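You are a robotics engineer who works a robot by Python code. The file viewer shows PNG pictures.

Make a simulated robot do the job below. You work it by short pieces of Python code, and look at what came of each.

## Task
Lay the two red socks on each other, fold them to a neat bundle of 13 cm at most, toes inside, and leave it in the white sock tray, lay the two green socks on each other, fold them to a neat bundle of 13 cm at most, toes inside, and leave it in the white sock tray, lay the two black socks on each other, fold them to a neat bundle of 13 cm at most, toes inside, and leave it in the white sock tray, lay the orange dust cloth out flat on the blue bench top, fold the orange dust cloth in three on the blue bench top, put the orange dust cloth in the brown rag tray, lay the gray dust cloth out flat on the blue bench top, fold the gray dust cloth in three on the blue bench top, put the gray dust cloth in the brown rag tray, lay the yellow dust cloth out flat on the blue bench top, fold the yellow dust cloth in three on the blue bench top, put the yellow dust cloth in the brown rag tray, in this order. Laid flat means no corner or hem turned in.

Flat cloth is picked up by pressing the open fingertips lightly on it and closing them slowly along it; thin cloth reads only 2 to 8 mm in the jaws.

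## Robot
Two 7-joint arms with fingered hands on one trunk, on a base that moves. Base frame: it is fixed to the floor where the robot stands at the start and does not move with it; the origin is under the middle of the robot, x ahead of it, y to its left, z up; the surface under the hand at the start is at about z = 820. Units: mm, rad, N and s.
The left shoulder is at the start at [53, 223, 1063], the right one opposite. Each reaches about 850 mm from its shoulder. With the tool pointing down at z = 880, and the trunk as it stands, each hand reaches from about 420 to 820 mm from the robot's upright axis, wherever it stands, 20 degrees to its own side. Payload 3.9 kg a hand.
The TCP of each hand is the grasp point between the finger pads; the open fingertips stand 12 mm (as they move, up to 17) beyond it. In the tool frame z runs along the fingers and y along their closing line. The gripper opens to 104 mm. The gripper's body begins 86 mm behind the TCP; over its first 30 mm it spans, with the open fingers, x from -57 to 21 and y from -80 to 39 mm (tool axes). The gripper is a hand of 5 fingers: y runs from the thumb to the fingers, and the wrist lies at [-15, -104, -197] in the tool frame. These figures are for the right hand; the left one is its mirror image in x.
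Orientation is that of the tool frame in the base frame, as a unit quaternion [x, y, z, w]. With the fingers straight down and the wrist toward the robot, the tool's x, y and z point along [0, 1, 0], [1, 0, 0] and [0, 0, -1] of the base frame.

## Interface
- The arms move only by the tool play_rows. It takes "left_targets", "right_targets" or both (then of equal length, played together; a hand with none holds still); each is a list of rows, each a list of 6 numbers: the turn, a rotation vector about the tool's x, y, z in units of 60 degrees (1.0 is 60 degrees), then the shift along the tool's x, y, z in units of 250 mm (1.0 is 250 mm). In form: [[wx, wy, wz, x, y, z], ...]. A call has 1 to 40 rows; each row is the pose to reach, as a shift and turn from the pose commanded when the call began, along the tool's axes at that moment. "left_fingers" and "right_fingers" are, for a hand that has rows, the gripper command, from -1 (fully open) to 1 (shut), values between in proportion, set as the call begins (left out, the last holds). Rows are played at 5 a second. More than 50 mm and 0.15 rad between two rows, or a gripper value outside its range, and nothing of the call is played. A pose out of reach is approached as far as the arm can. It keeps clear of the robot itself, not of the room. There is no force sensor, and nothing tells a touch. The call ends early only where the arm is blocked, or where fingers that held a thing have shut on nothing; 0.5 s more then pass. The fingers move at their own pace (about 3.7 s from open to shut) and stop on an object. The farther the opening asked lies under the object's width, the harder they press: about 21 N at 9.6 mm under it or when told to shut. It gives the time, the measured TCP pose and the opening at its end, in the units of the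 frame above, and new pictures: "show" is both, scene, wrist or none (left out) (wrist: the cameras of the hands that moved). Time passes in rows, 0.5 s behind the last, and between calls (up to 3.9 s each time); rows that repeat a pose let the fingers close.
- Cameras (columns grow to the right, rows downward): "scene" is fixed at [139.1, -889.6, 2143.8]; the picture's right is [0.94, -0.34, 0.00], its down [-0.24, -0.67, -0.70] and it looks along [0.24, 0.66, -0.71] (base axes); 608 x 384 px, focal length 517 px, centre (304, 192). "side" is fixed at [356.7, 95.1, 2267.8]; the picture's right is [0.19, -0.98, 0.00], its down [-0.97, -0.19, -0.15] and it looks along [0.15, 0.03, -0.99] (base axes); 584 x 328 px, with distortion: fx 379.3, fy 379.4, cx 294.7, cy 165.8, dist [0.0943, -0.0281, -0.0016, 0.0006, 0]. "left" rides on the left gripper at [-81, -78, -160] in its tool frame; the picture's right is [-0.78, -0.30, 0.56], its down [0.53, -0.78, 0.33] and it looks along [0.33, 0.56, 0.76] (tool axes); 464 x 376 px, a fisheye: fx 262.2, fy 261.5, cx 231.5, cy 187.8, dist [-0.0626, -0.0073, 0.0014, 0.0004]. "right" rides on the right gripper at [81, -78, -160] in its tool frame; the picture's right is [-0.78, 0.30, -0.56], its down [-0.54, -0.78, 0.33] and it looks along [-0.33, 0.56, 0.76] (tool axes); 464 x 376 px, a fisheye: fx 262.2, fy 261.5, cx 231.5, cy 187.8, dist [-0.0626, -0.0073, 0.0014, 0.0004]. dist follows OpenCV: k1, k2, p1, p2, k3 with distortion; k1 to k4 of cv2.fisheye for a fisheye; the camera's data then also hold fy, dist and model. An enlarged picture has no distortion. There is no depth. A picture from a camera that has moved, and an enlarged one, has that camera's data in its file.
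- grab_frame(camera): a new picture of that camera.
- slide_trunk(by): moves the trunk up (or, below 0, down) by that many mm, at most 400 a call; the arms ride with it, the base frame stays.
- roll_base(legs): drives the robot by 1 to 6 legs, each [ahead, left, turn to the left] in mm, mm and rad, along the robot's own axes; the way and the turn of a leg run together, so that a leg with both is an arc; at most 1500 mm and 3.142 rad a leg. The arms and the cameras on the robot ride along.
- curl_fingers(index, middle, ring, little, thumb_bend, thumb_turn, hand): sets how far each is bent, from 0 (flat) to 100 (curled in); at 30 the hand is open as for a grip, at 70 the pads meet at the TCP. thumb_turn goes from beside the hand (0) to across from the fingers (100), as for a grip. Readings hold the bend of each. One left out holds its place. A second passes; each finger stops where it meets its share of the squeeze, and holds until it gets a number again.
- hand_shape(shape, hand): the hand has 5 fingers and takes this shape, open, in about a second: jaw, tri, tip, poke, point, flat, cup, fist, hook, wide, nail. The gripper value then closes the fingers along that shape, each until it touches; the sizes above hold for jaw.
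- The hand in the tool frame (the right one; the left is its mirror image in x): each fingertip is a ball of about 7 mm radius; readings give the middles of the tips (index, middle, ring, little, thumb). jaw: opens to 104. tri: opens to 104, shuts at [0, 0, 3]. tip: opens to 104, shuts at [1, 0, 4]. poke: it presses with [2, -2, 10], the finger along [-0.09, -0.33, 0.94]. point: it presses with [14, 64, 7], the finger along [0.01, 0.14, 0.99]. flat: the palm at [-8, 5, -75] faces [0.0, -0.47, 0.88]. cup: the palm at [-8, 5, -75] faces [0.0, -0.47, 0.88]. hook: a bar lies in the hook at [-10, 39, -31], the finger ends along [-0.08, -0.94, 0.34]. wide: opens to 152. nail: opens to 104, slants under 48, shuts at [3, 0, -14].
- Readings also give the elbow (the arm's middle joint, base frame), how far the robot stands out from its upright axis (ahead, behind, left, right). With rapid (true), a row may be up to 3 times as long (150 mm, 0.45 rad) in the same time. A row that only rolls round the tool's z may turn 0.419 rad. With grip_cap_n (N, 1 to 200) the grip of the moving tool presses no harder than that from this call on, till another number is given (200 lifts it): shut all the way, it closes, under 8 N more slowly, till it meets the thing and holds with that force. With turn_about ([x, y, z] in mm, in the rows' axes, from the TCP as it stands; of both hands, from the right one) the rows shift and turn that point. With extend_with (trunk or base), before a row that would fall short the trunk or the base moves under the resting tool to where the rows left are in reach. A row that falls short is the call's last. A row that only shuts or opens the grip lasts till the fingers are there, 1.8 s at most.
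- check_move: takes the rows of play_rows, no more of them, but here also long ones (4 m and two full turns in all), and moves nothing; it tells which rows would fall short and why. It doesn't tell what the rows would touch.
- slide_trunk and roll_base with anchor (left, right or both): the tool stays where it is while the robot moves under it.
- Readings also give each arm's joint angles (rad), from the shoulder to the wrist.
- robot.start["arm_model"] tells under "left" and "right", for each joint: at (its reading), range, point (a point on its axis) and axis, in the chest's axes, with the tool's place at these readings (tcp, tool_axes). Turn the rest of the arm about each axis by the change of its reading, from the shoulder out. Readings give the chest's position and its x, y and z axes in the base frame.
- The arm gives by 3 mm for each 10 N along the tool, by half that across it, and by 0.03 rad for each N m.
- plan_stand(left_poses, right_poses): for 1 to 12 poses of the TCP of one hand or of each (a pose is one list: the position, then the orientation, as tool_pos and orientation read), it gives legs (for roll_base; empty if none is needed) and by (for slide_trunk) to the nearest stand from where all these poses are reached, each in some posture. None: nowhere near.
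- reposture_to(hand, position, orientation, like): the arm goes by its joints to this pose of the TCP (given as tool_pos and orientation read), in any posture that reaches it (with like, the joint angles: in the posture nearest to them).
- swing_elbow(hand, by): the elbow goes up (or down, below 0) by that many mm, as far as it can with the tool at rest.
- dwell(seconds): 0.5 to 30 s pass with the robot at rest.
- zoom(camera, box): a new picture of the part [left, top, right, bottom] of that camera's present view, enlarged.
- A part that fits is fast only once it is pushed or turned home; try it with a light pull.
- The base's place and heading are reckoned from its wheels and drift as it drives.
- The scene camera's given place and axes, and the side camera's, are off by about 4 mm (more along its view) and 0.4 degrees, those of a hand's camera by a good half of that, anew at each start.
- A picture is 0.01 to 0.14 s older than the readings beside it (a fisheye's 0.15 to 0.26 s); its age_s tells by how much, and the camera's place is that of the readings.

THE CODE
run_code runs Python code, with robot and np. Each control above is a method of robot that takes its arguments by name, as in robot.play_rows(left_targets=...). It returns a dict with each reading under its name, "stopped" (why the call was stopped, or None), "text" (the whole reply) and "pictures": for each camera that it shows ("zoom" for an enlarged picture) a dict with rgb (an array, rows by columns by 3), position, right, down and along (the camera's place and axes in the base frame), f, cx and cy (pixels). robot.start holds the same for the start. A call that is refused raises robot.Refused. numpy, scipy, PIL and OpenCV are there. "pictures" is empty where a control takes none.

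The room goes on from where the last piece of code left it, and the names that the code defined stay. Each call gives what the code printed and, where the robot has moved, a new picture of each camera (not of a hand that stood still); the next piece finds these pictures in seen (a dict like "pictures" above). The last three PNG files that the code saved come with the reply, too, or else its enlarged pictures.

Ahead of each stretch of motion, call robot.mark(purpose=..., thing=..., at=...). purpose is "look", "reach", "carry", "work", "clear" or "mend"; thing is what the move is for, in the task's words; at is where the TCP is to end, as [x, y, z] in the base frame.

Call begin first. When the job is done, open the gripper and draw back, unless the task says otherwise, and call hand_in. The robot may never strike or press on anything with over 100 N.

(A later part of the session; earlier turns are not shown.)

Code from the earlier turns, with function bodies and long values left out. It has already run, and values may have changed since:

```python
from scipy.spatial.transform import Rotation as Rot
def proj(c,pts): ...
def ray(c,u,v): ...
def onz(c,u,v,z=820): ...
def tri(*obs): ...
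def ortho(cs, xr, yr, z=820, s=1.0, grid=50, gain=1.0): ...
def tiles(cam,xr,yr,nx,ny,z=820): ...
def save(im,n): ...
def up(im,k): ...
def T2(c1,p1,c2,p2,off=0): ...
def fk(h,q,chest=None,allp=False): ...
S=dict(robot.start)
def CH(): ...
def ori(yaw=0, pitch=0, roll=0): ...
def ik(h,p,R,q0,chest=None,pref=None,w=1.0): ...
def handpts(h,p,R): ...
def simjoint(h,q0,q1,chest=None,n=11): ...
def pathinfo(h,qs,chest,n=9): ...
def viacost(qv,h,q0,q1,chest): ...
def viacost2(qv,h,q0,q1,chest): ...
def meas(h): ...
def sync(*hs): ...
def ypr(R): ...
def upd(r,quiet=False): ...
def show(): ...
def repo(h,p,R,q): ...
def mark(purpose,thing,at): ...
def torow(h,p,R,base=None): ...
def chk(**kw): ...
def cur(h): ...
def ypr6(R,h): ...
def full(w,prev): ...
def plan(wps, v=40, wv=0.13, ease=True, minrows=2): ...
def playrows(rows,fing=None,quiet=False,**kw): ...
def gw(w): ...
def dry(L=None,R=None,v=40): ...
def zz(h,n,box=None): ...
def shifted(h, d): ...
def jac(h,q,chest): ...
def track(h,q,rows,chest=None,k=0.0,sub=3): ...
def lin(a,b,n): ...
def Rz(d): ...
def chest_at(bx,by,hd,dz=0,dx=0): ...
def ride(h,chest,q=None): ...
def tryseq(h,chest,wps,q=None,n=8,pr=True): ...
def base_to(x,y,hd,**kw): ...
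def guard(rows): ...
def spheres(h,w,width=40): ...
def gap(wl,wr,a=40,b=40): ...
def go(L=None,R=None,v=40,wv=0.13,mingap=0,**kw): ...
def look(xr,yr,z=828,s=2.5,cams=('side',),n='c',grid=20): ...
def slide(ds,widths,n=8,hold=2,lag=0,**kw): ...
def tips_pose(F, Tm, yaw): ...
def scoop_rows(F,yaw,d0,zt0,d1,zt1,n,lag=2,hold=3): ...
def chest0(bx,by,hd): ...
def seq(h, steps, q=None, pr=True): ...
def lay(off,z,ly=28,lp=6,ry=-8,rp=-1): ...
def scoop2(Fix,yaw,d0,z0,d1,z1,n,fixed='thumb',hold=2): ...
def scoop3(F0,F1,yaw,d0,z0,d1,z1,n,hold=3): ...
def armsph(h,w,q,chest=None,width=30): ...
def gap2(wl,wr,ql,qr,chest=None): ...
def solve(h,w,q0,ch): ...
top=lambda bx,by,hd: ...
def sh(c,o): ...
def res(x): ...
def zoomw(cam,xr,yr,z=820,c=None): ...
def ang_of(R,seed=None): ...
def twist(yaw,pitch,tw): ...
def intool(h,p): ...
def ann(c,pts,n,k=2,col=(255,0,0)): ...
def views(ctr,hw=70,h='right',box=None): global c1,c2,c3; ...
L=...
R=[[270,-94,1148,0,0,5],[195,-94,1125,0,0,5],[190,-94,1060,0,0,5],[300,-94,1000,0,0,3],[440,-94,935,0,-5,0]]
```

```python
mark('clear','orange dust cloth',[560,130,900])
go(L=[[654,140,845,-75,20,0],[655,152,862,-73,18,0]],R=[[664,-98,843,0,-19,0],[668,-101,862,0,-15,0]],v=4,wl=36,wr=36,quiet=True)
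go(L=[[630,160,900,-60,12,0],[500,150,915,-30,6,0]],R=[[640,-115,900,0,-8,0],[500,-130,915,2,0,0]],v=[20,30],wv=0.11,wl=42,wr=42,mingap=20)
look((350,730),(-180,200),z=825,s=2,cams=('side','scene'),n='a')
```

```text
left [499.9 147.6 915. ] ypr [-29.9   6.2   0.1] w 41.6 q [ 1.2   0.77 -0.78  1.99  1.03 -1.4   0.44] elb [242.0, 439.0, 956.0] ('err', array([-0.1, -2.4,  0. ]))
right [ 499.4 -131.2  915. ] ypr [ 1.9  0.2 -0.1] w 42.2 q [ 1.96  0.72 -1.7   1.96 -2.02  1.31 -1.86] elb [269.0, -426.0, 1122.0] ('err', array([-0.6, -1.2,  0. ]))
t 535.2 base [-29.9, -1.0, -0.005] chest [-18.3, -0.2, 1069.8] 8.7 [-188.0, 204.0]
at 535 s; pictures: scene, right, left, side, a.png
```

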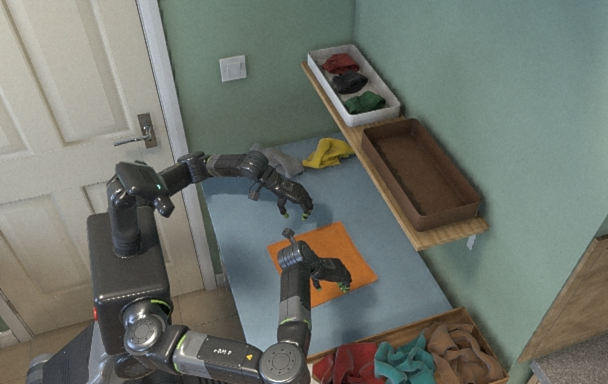

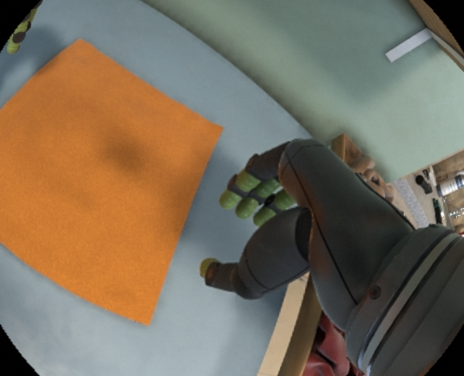

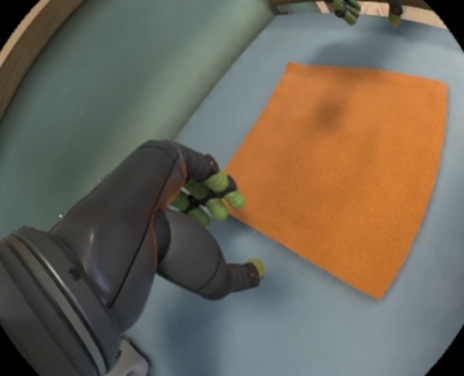

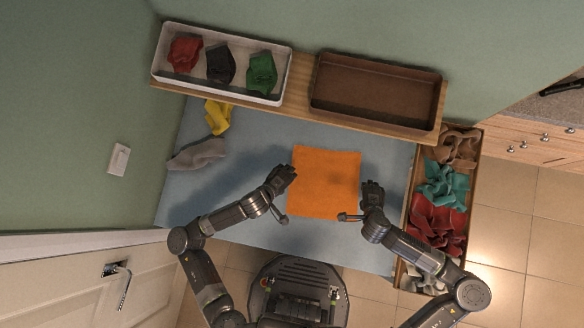

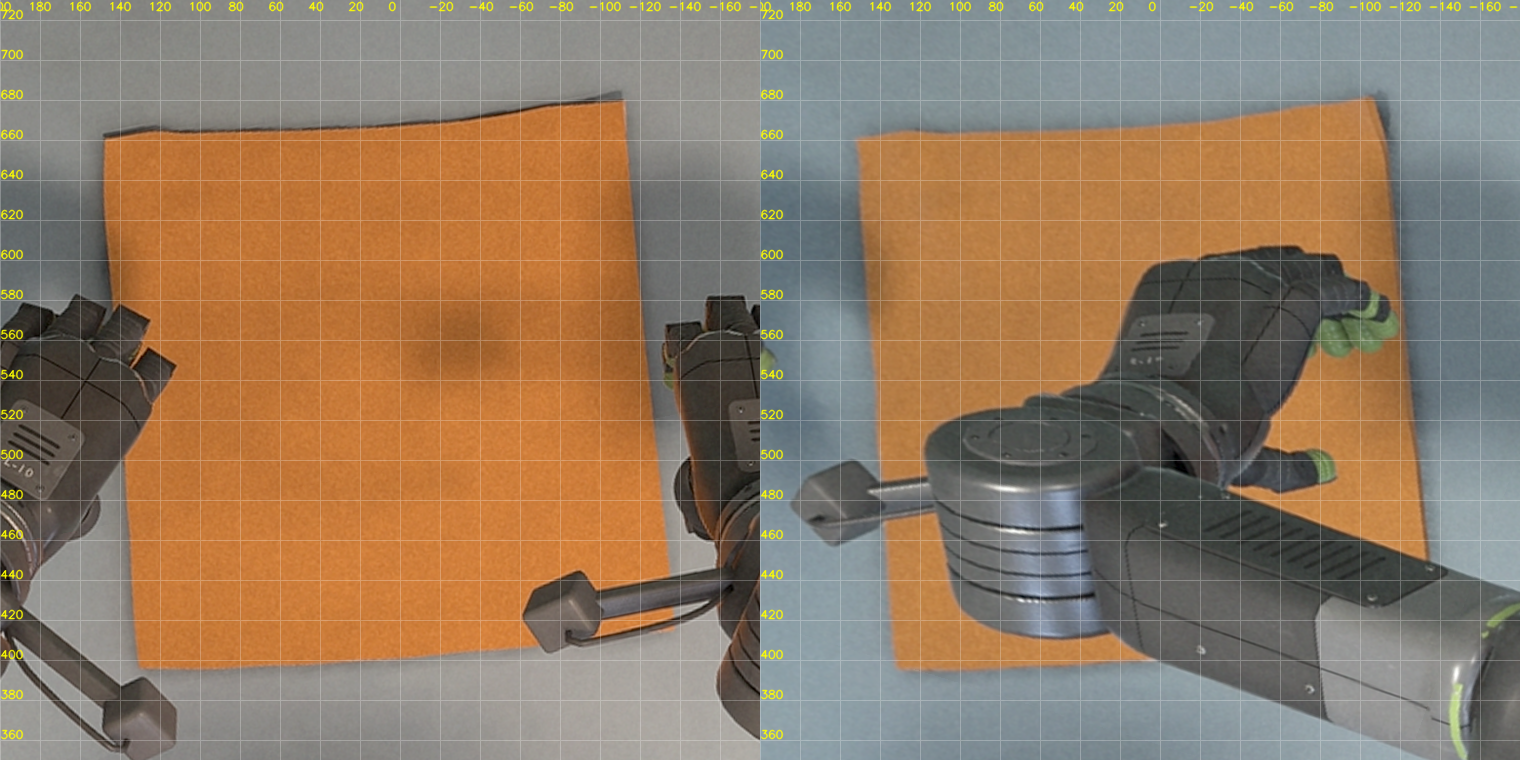

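```python
import cv2
def quad(c,col,z=825,xr=(300,760),yr=(-220,240)):
    im=ortho([c],xr,yr,z=z,s=2,grid=0,gain=1.0) if False else None
look((350,730),(-180,200),z=825,s=2,cams=('left','right'),n='a')
```

```text
at 535 s; pictures: a.png
```

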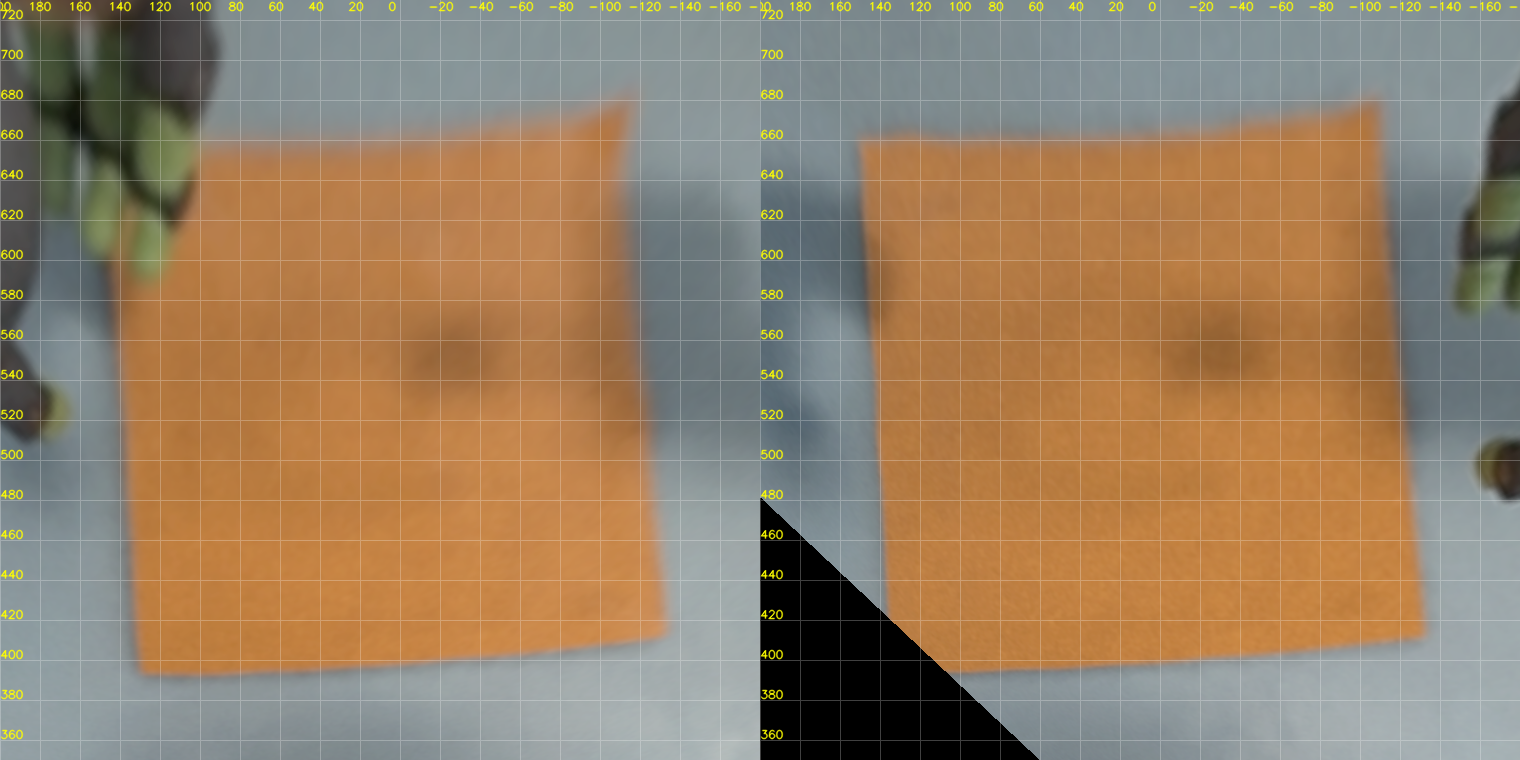

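```python
print(S['left_fingertips'],S['right_fingertips'])
yw=4; u=np.array([np.cos(np.radians(yw)),np.sin(np.radians(yw)),0])
EL=np.array([393.5,111,830.]); ER=np.array([410,-114,830.])
SL=scoop3(EL+40*u,EL+38*u+[0,0,.5],yw,50,827.6,20,830,7); SR=scoop3(ER+40*u,ER+38*u+[0,0,.5],yw,50,827.6,20,830,7)
print(SL[[0,7]].round(1),SR[[0,7]].round(1),gap(SL[0],SR[0]))
mark('reach','orange dust cloth',SL[0,:3].round().tolist())
up_=lambda w,d:[w[0],w[1],w[2]+d,*w[3:]]
go(L=[up_(SL[0],32),up_(SL[0],8)],R=[up_(SR[0],32),up_(SR[0],8)],v=[25,10],wl=36,wr=36,mingap=5)
zz('left','a'); zz('right','b')
for h in ('left','right'):
    Rr=Rot.from_quat(S[h+'_orientation']).as_matrix(); print((np.array(S[h+'_tool_pos'])+np.array(S[h+'_fingertips'])@Rr.T).round(1).tolist())
```

```text
[[-5.9, 27.3, 3.4], [10.6, 27.6, 4.4], [27.5, 29.1, -0.6], [42.6, 29.6, -11.9], [0.4, -29.1, 2.8]] [[6.2, 28.8, 4.0], [-11.1, 28.0, 4.9], [-27.7, 28.5, -0.5], [-43.0, 30.5, -11.4], [0.2, -29.4, 3.7]]
[[408.3 112.  832.3   4.    2.7   0. ]
 [421.3 112.9 833.7   4.    1.4   0. ]] [[ 424.8 -113.   832.3    4.     2.7    0. ]
 [ 437.8 -112.1  833.7    4.     1.4    0. ]] 11.607488768404608
left [408.5 110.5 840.5] ypr [3.8 2.8 0.1] w 35.6 q [ 1.2   0.65 -1.14  2.31  0.59 -1.85  1.37] elb [262.0, 403.0, 937.0] ('err', array([ 0.2, -1.5,  0.2]))
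right [ 424.4 -114.2  840.4] ypr [4.2 2.9 0.1] w 35.3 q [ 1.83  0.74 -1.81  2.26 -2.33  1.34 -1.56] elb [269.0, -433.0, 1088.0] ('err', array([-0.4, -1.2,  0.1]))
t 538.5 base [-29.9, -1.0, -0.005] chest [-18.9, -0.5, 1070.5] 8.6 [-188.0, 204.0]
[[434.2, 105.8, 837.7], [433.2, 123.2, 837.9], [433.1, 139.5, 841.1], [432.9, 155.3, 854.0], [382.5, 108.4, 836.6]]
[[449.5, -105.6, 838.3], [449.8, -123.0, 837.6], [451.7, -139.4, 841.3], [453.8, -155.3, 853.8], [398.8, -116.6, 836.3]]
at 539 s; pictures: scene, right, left, side, a.png, b.png
```

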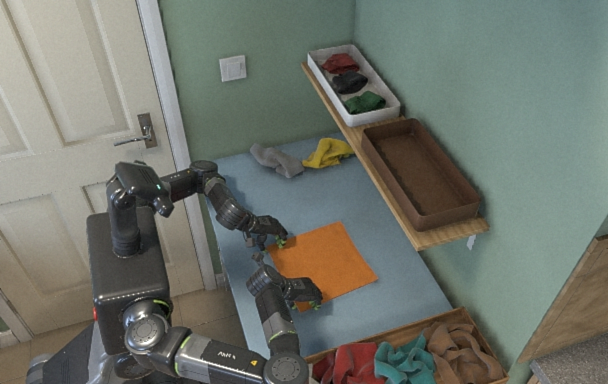

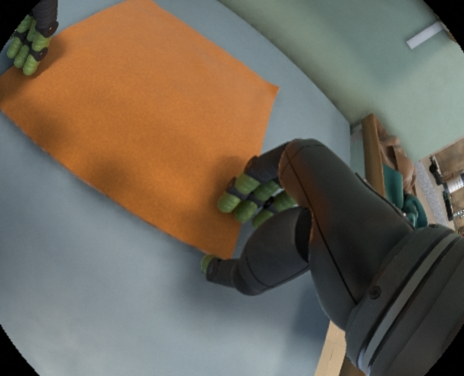

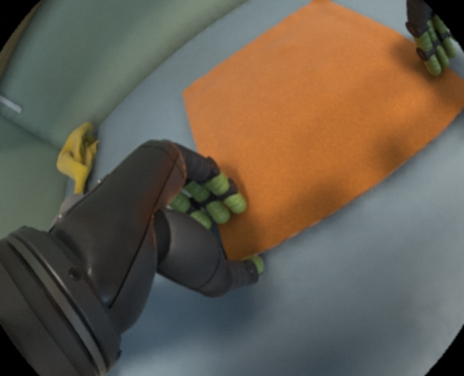

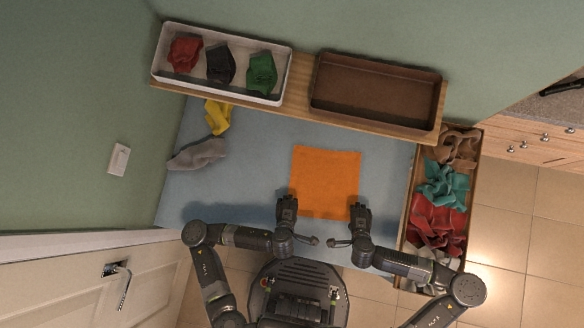

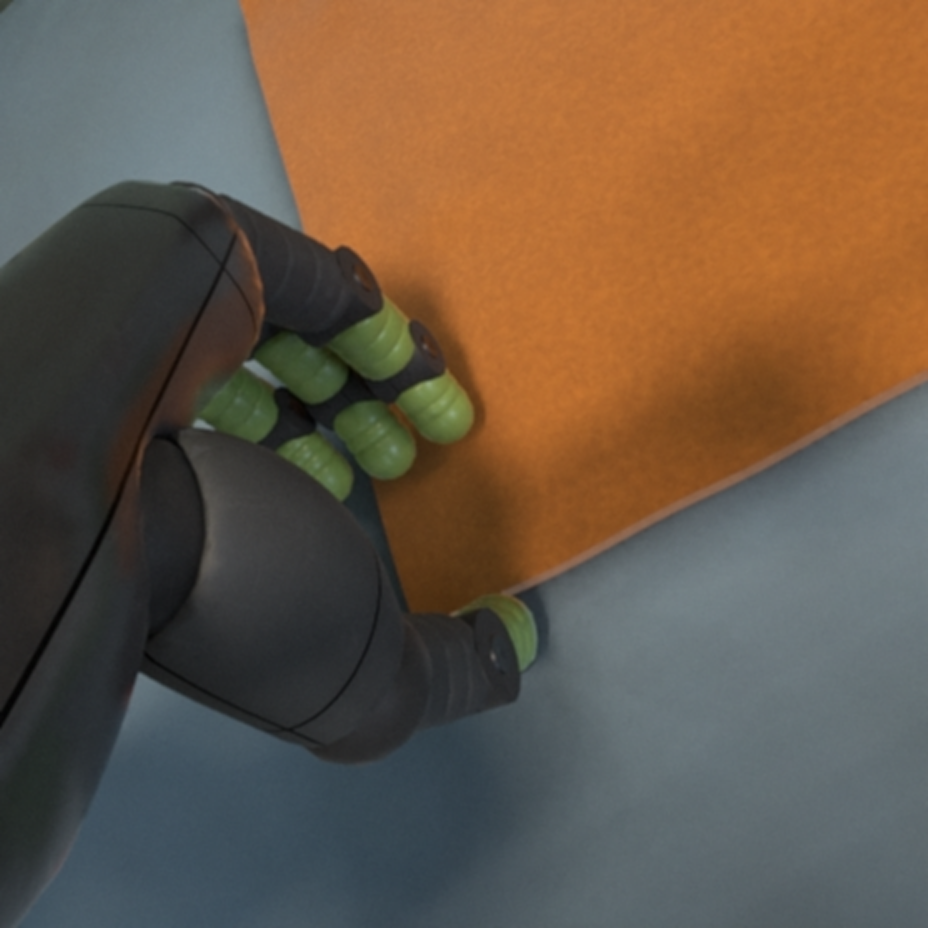

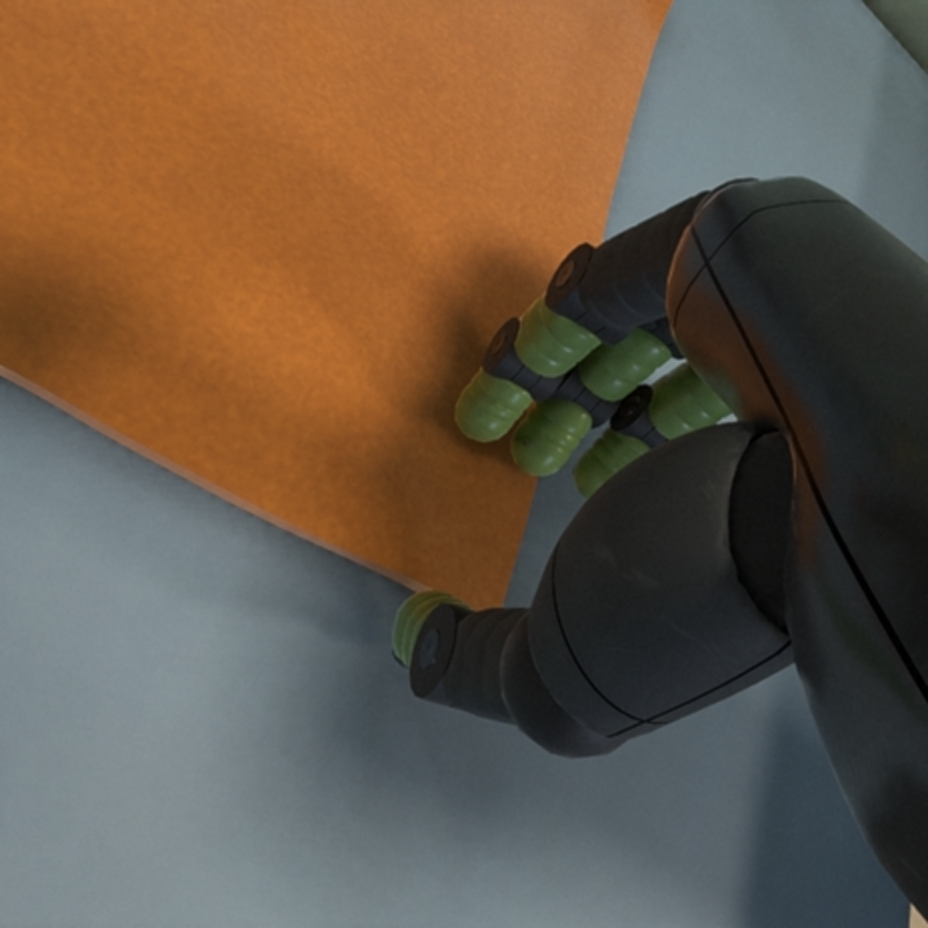

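```python
SR[:,1]+=2
go(L=[SL[0]],R=[SR[0]],v=5,hold=1,mingap=5)
playrows({'left':SL[1:],'right':SR[1:]},{'left':1,'right':1})
print(S['left_fingertips'],S['right_fingertips'])
zz('left','a'); zz('right','b'); look((370,500),(-160,160),z=828,s=4,cams=('scene',),n='c')
```

```text
left [408.1 110.9 833.6] ypr [3.8 2.9 0.1] w 35.6 q [ 1.18  0.65 -1.15  2.3   0.57 -1.83  1.37] elb [259.0, 405.0, 934.0] ('err', array([-0.2, -1.1,  1.3]))
right [ 424.8 -111.8  833.9] ypr [ 4.1  3.  -0. ] w 35.3 q [ 1.81  0.73 -1.82  2.25 -2.35  1.34 -1.55] elb [272.0, -430.0, 1084.0] ('err', array([ 0. , -0.8,  1.6]))
t 539.6 base [-29.9, -1.0, -0.005] chest [-19.7, -0.7, 1070.6] 8.5 [-188.0, 204.0]
left [420.9 111.  835.2] ypr [3.9 1.5 0.2] w 0.0 q [ 1.2   0.64 -1.13  2.25  0.61 -1.82  1.34] elb [263.0, 402.0, 937.0] ('err', array([-0.4, -1.9,  1.5]))
right [ 437.4 -110.2  835.5] ypr [4.  1.7 0.3] w 0.0 q [ 1.82  0.72 -1.81  2.19 -2.3   1.31 -1.6 ] elb [274.0, -427.0, 1086.0] ('err', array([-0.4, -0.1,  1.8]))
t 542.1 base [-30.0, -1.0, -0.005] chest [-19.7, -0.4, 1070.5] 8.6 [-188.0, 204.0]
[[-5.0, 4.6, 4.6], [11.3, 5.0, 5.0], [26.7, 0.0, 0.0], [43.4, 2.2, -12.8], [0.2, -10.0, 3.8]] [[7.6, 0.9, 3.4], [-11.0, 6.4, 4.9], [-27.8, -0.4, -0.3], [-42.4, 1.3, -12.1], [-0.7, -3.0, 2.8]]
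at 542 s; pictures: scene, right, left, side, a.png, b.png, c.png
```

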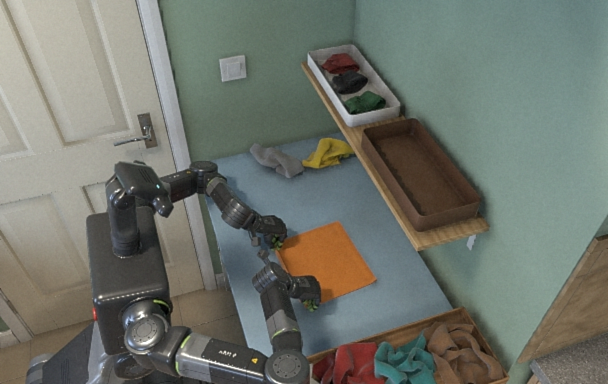

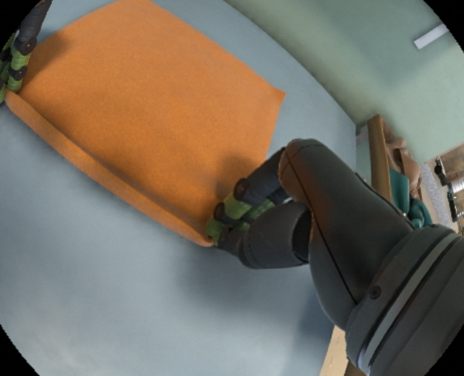

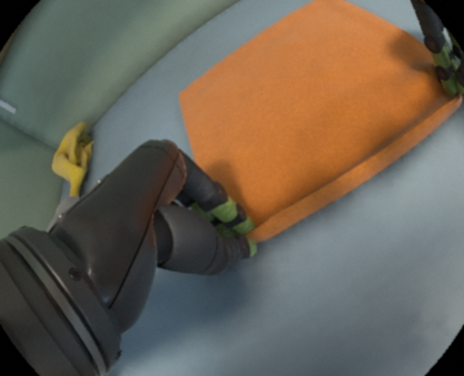

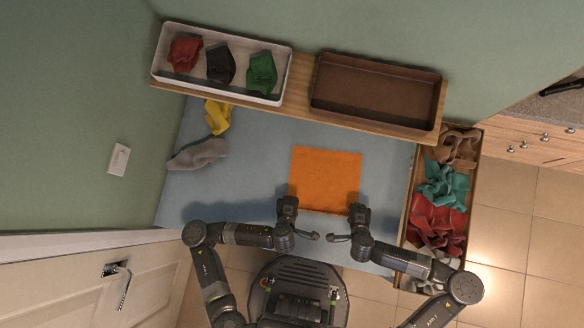

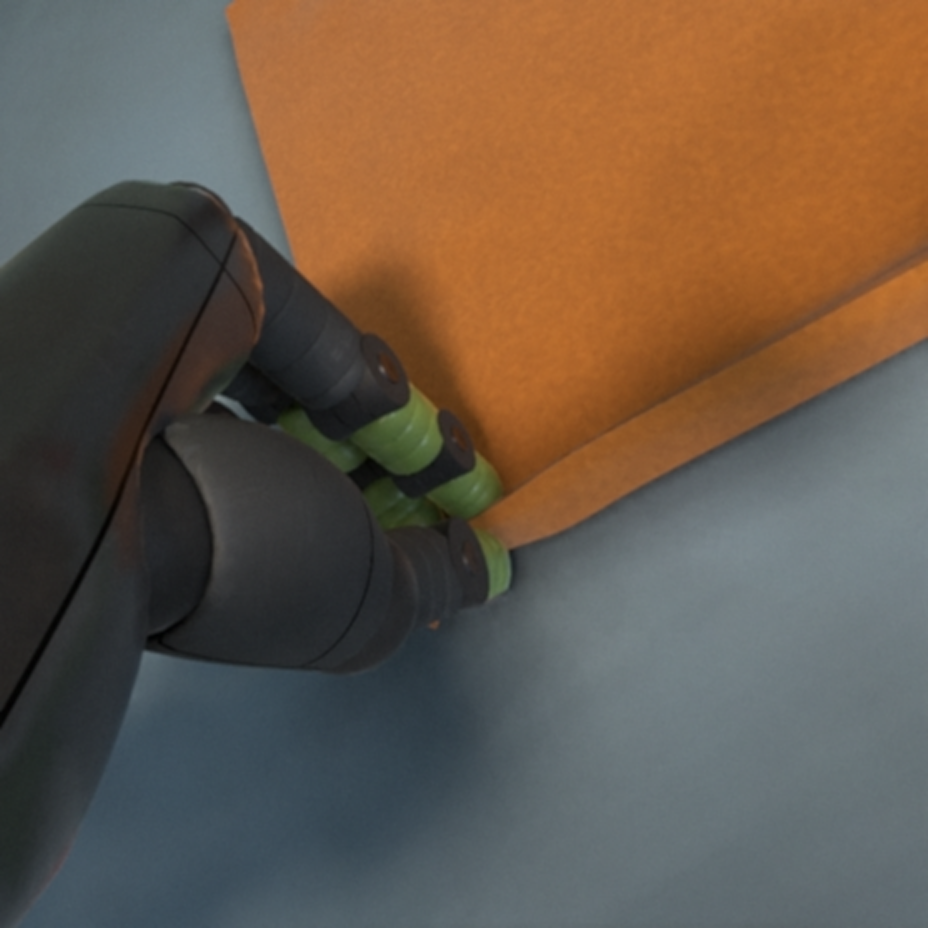

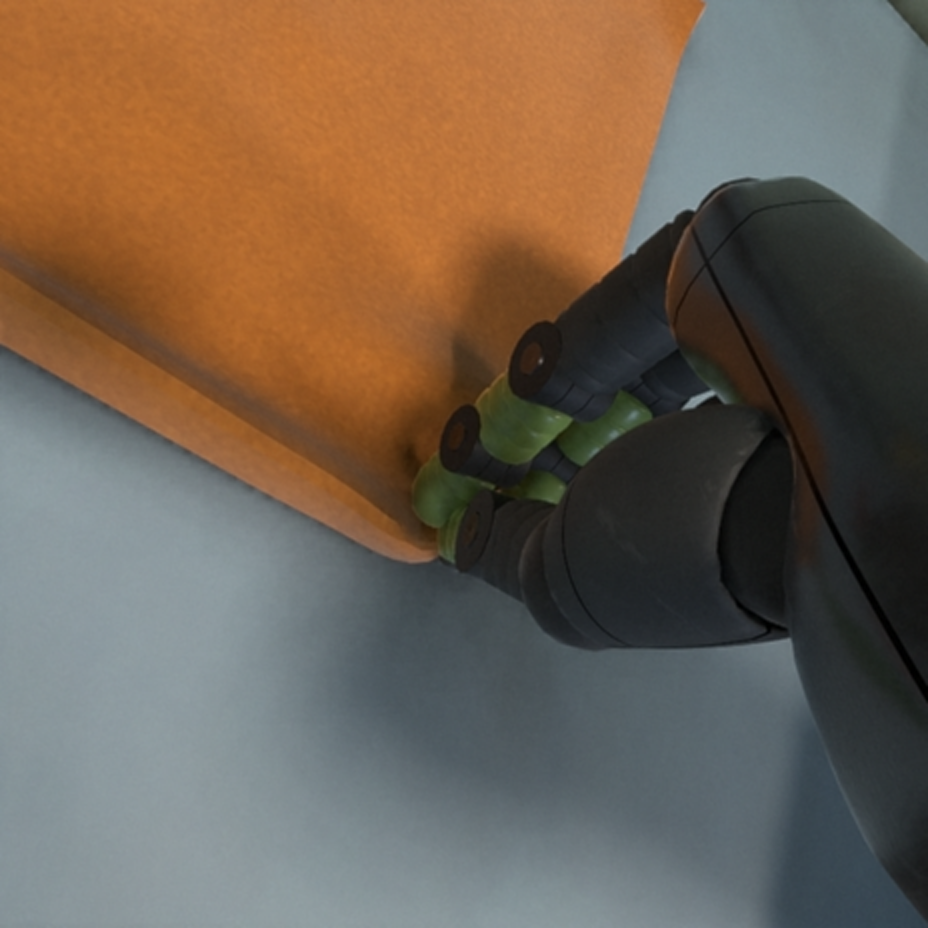

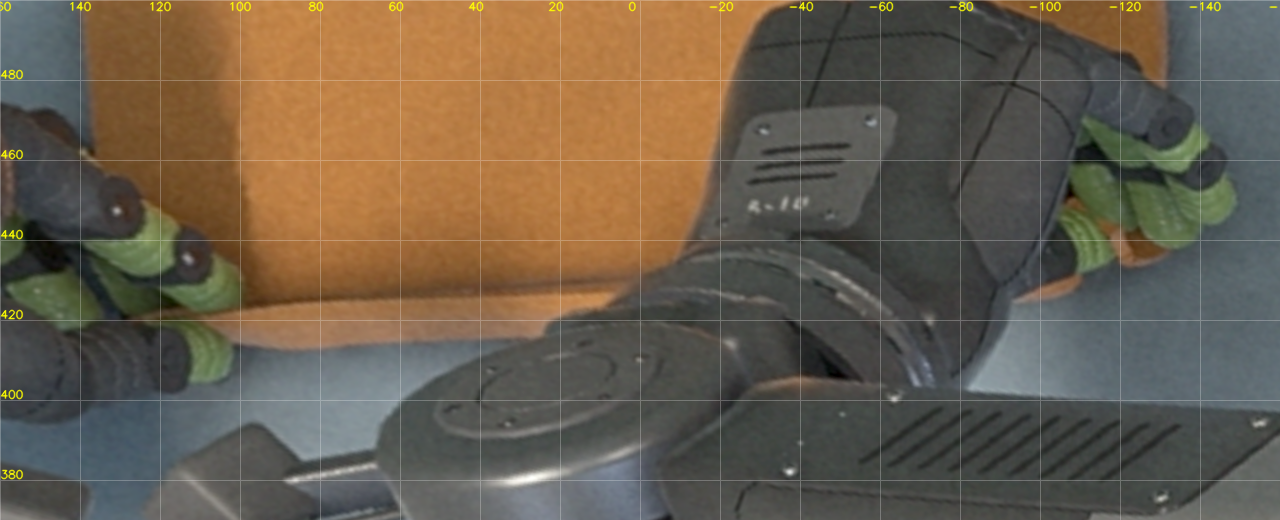

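```python
mark('work','orange dust cloth',[520,119,845])
a=cur('left'); b=cur('right')
go(L=[[*(a[:3]+2*u+[0,0,20]),4,0,0]],R=[[*(b[:3]+2*u+[0,0,20]),4,0,0]],v=8,mingap=5)
print(S['left_fingertips'],S['right_fingertips'])
zz('left','a'); zz('right','b')
```

```text
left [422.7 111.  853.1] ypr [ 3.8  0.2 -0. ] w 0.0 q [ 1.23  0.63 -1.09  2.23  0.68 -1.85  1.32] elb [269.0, 399.0, 945.0] ('err', array([-0.6, -2.1, -0.6]))
right [ 439.5 -110.1  853.5] ypr [4.1 0.  0.2] w 0.0 q [ 1.86  0.72 -1.78  2.17 -2.2   1.32 -1.64] elb [274.0, -426.0, 1097.0] ('err', array([-0.3, -0.2, -0.2]))
t 543.7 base [-29.9, -1.0, -0.005] chest [-18.8, -0.5, 1070.5] 8.6 [-188.0, 204.0]
[[-5.0, 4.6, 4.6], [11.3, 5.0, 5.0], [26.7, 0.0, 0.0], [43.4, 2.2, -12.8], [0.2, -10.0, 3.8]] [[5.8, 2.0, 4.3], [-11.0, 6.4, 4.9], [-27.8, -0.4, -0.3], [-42.4, 1.3, -12.1], [-2.9, -1.8, 2.4]]
at 544 s; pictures: scene, right, left, side, a.png, b.png
```

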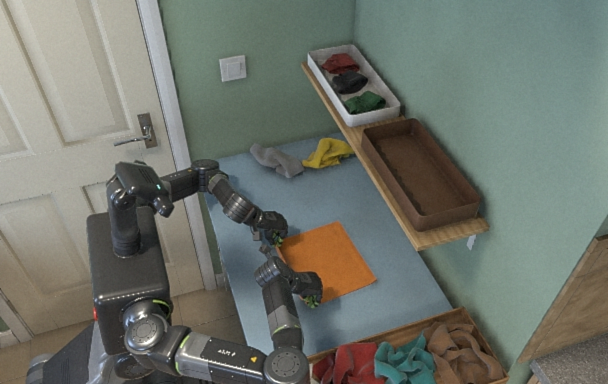

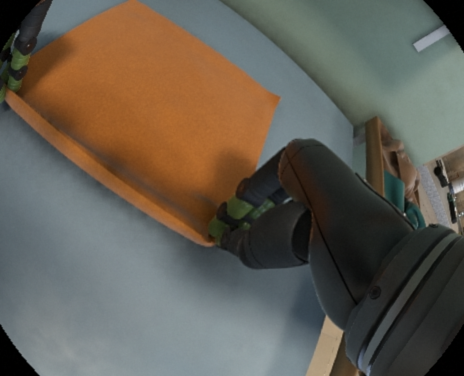

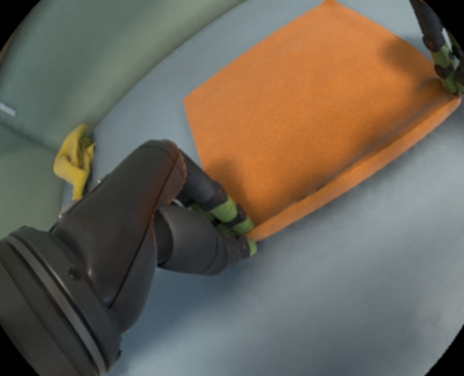

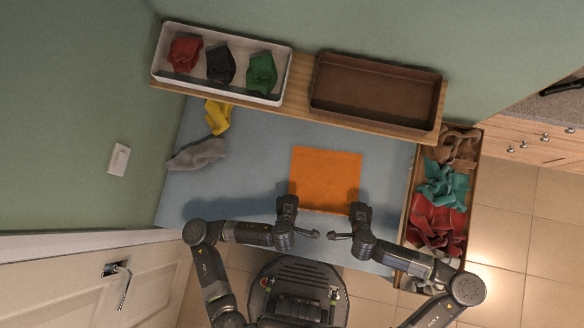

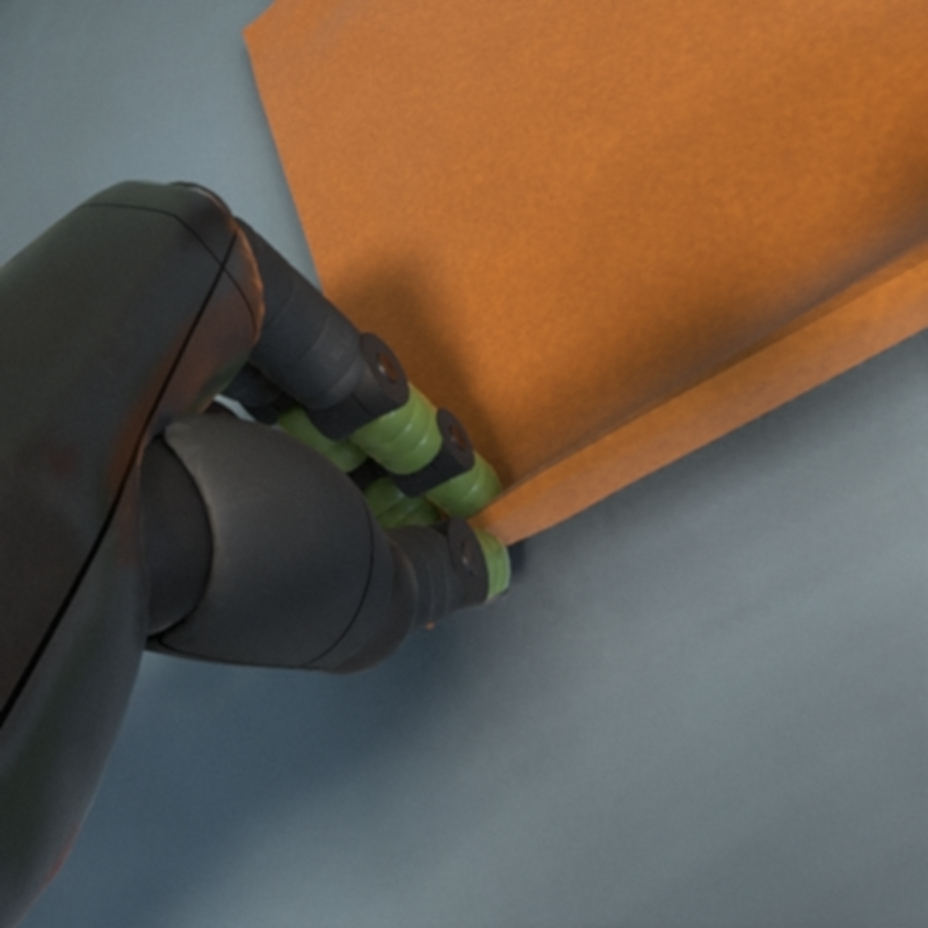

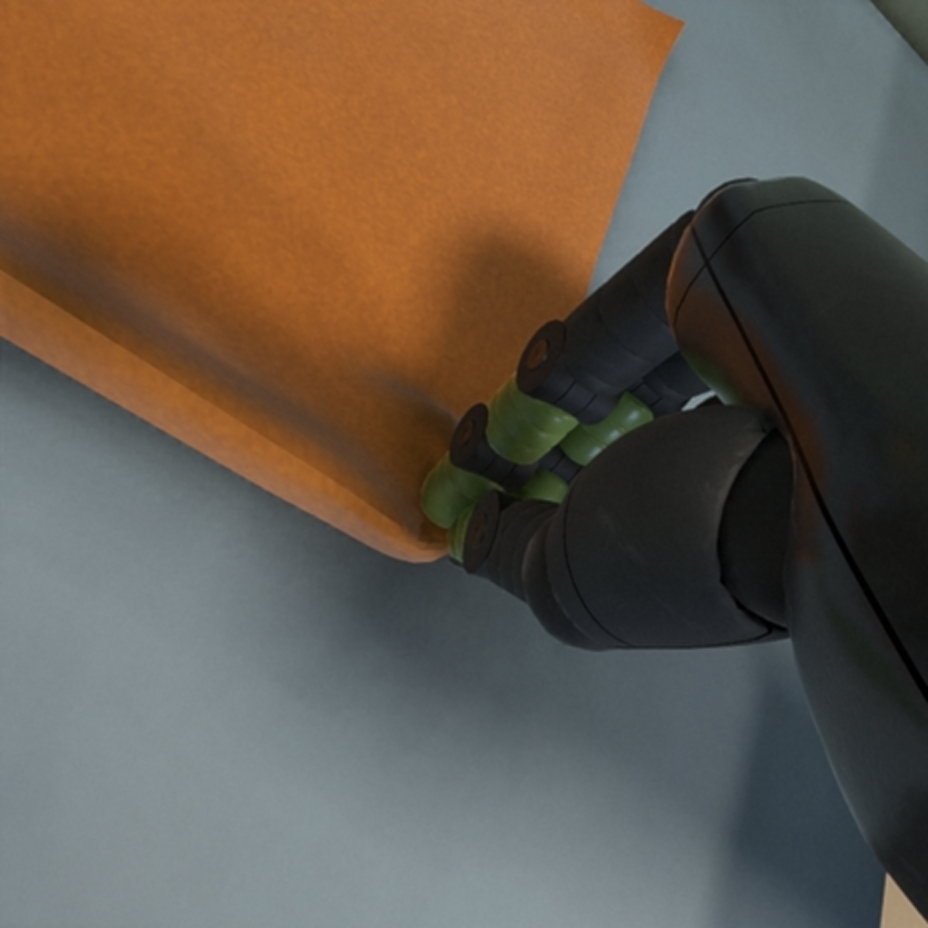

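```python
def arc(E,pts): return [[*(E+s*u)[:2],z,yw,p,0] for s,z,p in pts]
ER=ER+[0,2,0]
pts=[(48,873,-6),(80,885,-16),(112,872,-27),(130,848,-35)]
go(L=arc(EL,pts),R=arc(ER,pts),v=12,mingap=5)
print(S['left_fingertips'],S['right_fingertips'])
look((400,720),(-170,190),z=830,s=2,cams=('side','scene'),n='a'); zz('left','b'); zz('right','c')
```

```text
left [523.1 118.5 848.2] ypr [  3.8 -34.8   0.1] w 0.0 q [ 1.48  0.39 -1.12  1.26  1.21 -1.8   0.84] elb [324.0, 329.0, 1001.0] ('err', array([-0.1, -1.6,  0.2]))
right [ 539.7 -103.2  848.5] ypr [  4.  -34.9   0.4] w 0.0 q [ 1.79  0.33 -1.68  1.11 -1.49  1.49 -2.44] elb [333.0, -313.0, 1085.0] ('err', array([ 0. , -0.3,  0.5]))
t 546.6 base [-29.9, -1.0, -0.005] chest [-17.4, -0.2, 1070.4] 8.7 [-188.0, 204.0]
[[-5.0, 4.6, 4.6], [11.3, 5.0, 5.0], [26.7, 0.0, 0.0], [43.4, 2.2, -12.8], [0.2, -10.0, 3.8]] [[6.2, -0.6, 2.1], [-11.2, 7.1, 5.3], [-27.8, -0.4, -0.3], [-42.4, 1.3, -12.1], [-2.9, -1.8, 2.4]]
at 547 s; pictures: scene, right, left, side, a.png, b.png, c.png
```

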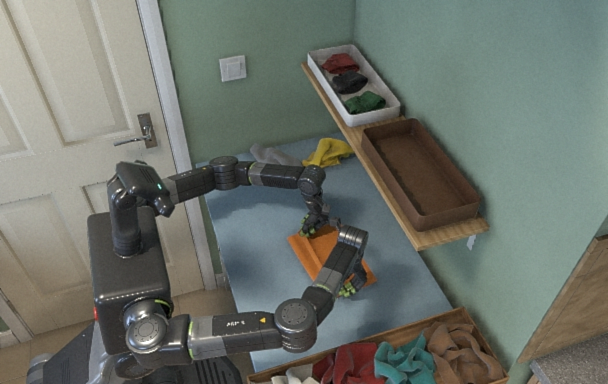

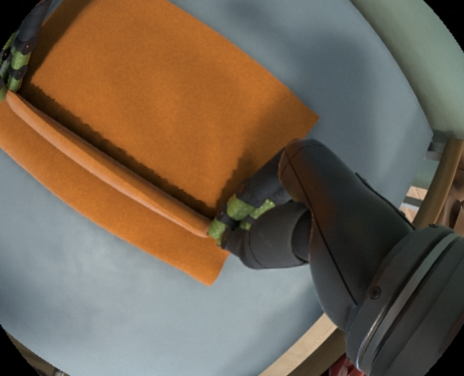

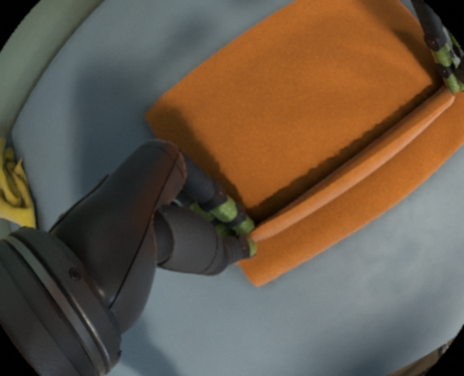

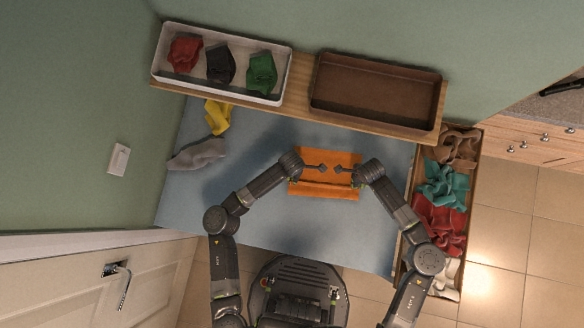

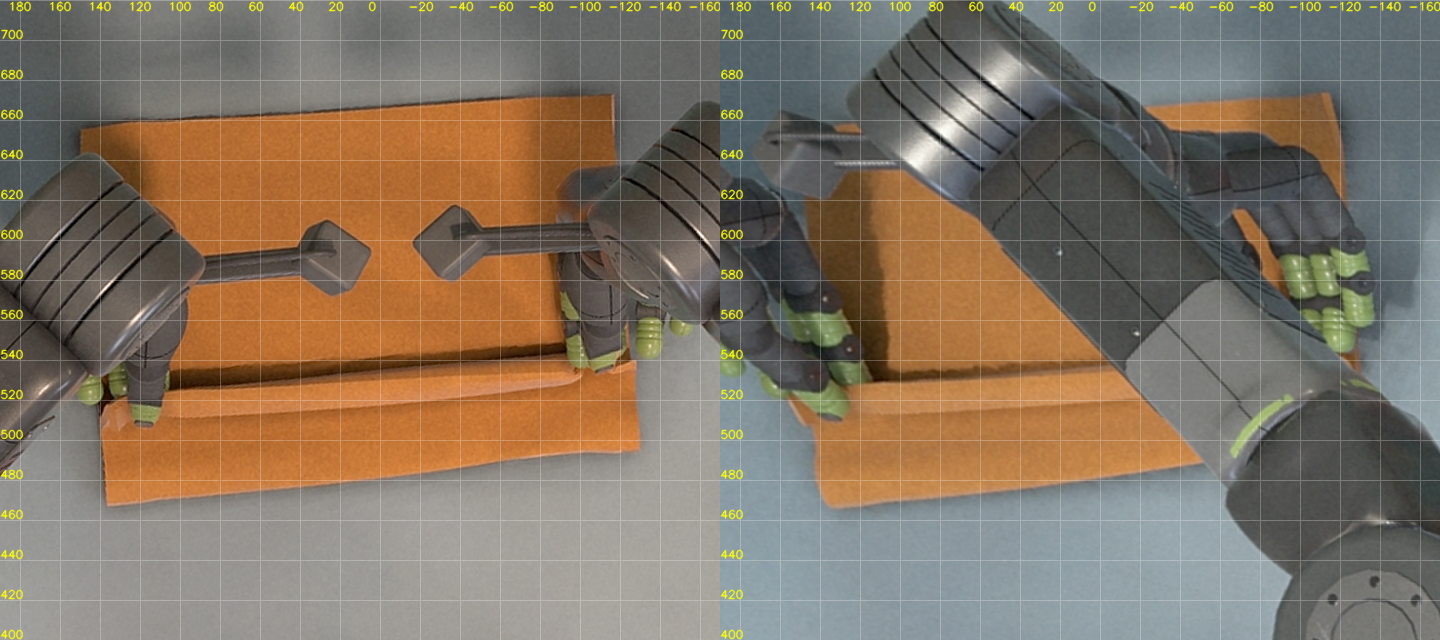

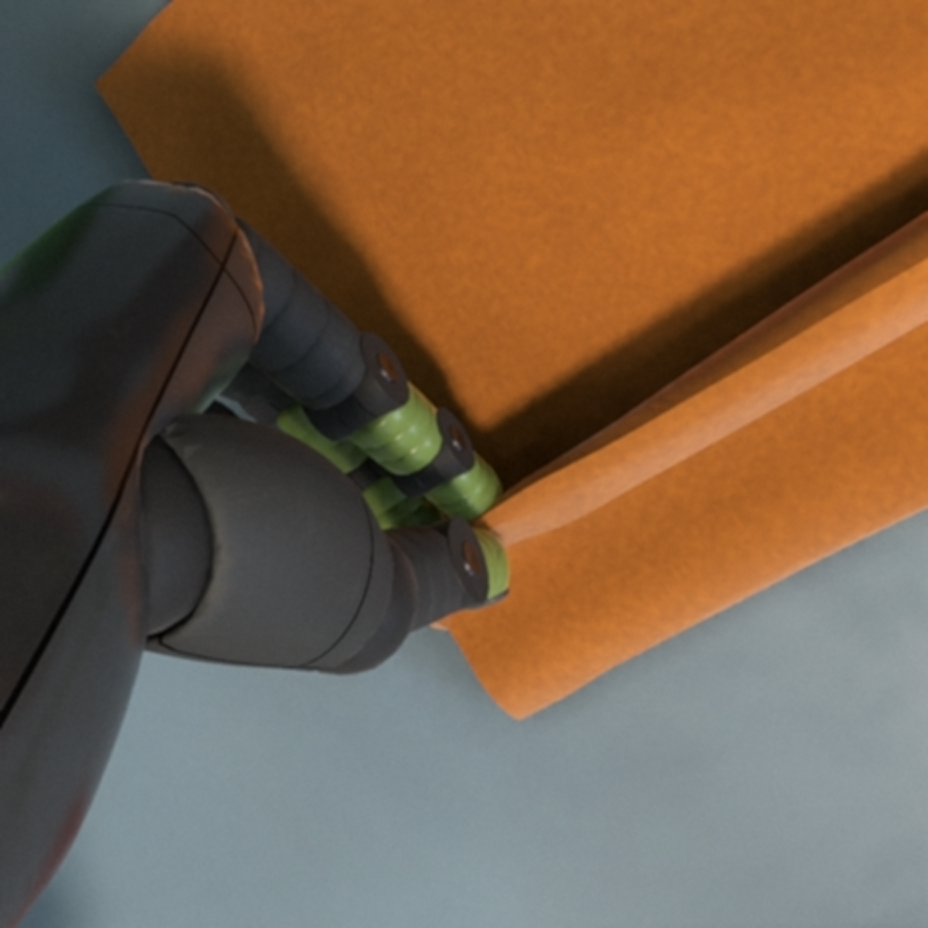

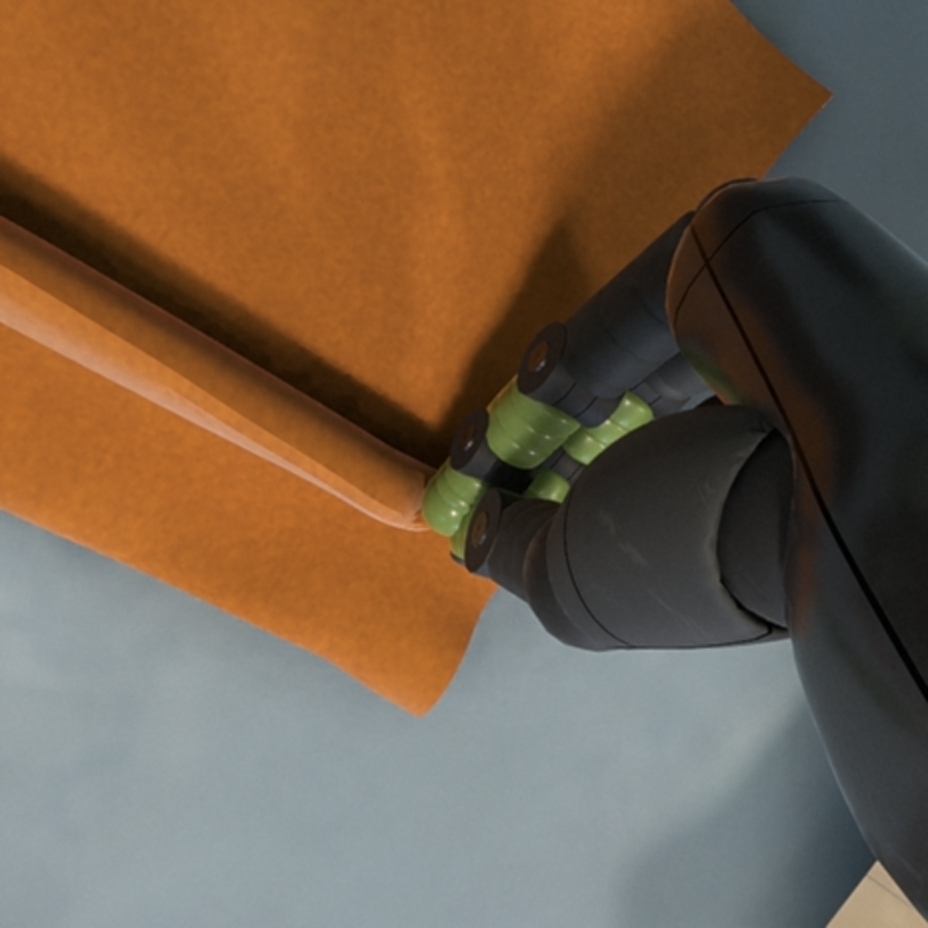

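```python
go(L=arc(EL,[(142,844,-31)]),R=arc(ER,[(132,844,-31)]),v=6,mingap=3,quiet=True)
mark('clear','orange dust cloth',[590,122,875])
go(L=arc(EL,[(152,847,-24),(168,851,-16),(180,862,-10)]),R=arc(ER,[(142,847,-24),(160,851,-16),(176,862,-10)]),v=[4,6,8],wl=28,wr=28,mingap=3,quiet=True)
go(L=[[610,128,885,4,-4,0]],R=[[625,-100,885,4,-4,0]],v=14,wl=36,wr=36,mingap=3)
look((440,720),(-170,190),z=830,s=2,cams=('left','right'),n='a'); look((440,720),(-170,190),z=830,s=2,cams=('side','scene'),n='b')
```

```text
left [610.1 126.7 885. ] ypr [ 3.8 -4.   0.1] w 35.6 q [ 1.52  0.46 -1.16  1.42  0.87 -1.5   0.91] elb [318.0, 351.0, 1012.1] ('err', array([ 0.1, -1.3,  0. ]))
right [ 625.3 -100.6  884.9] ypr [ 4.1 -4.3 -0.3] w 36.3 q [ 1.87  0.41 -1.73  1.3  -1.86  1.13 -2.24] elb [322.0, -338.0, 1106.0] ('err', array([ 0.3, -0.6, -0.1]))
t 551.5 base [-29.9, -1.0, -0.005] chest [-16.9, -0.2, 1069.4] 8.8 [-188.0, 204.0]
at 552 s; pictures: scene, right, left, side, a.png, b.png
```

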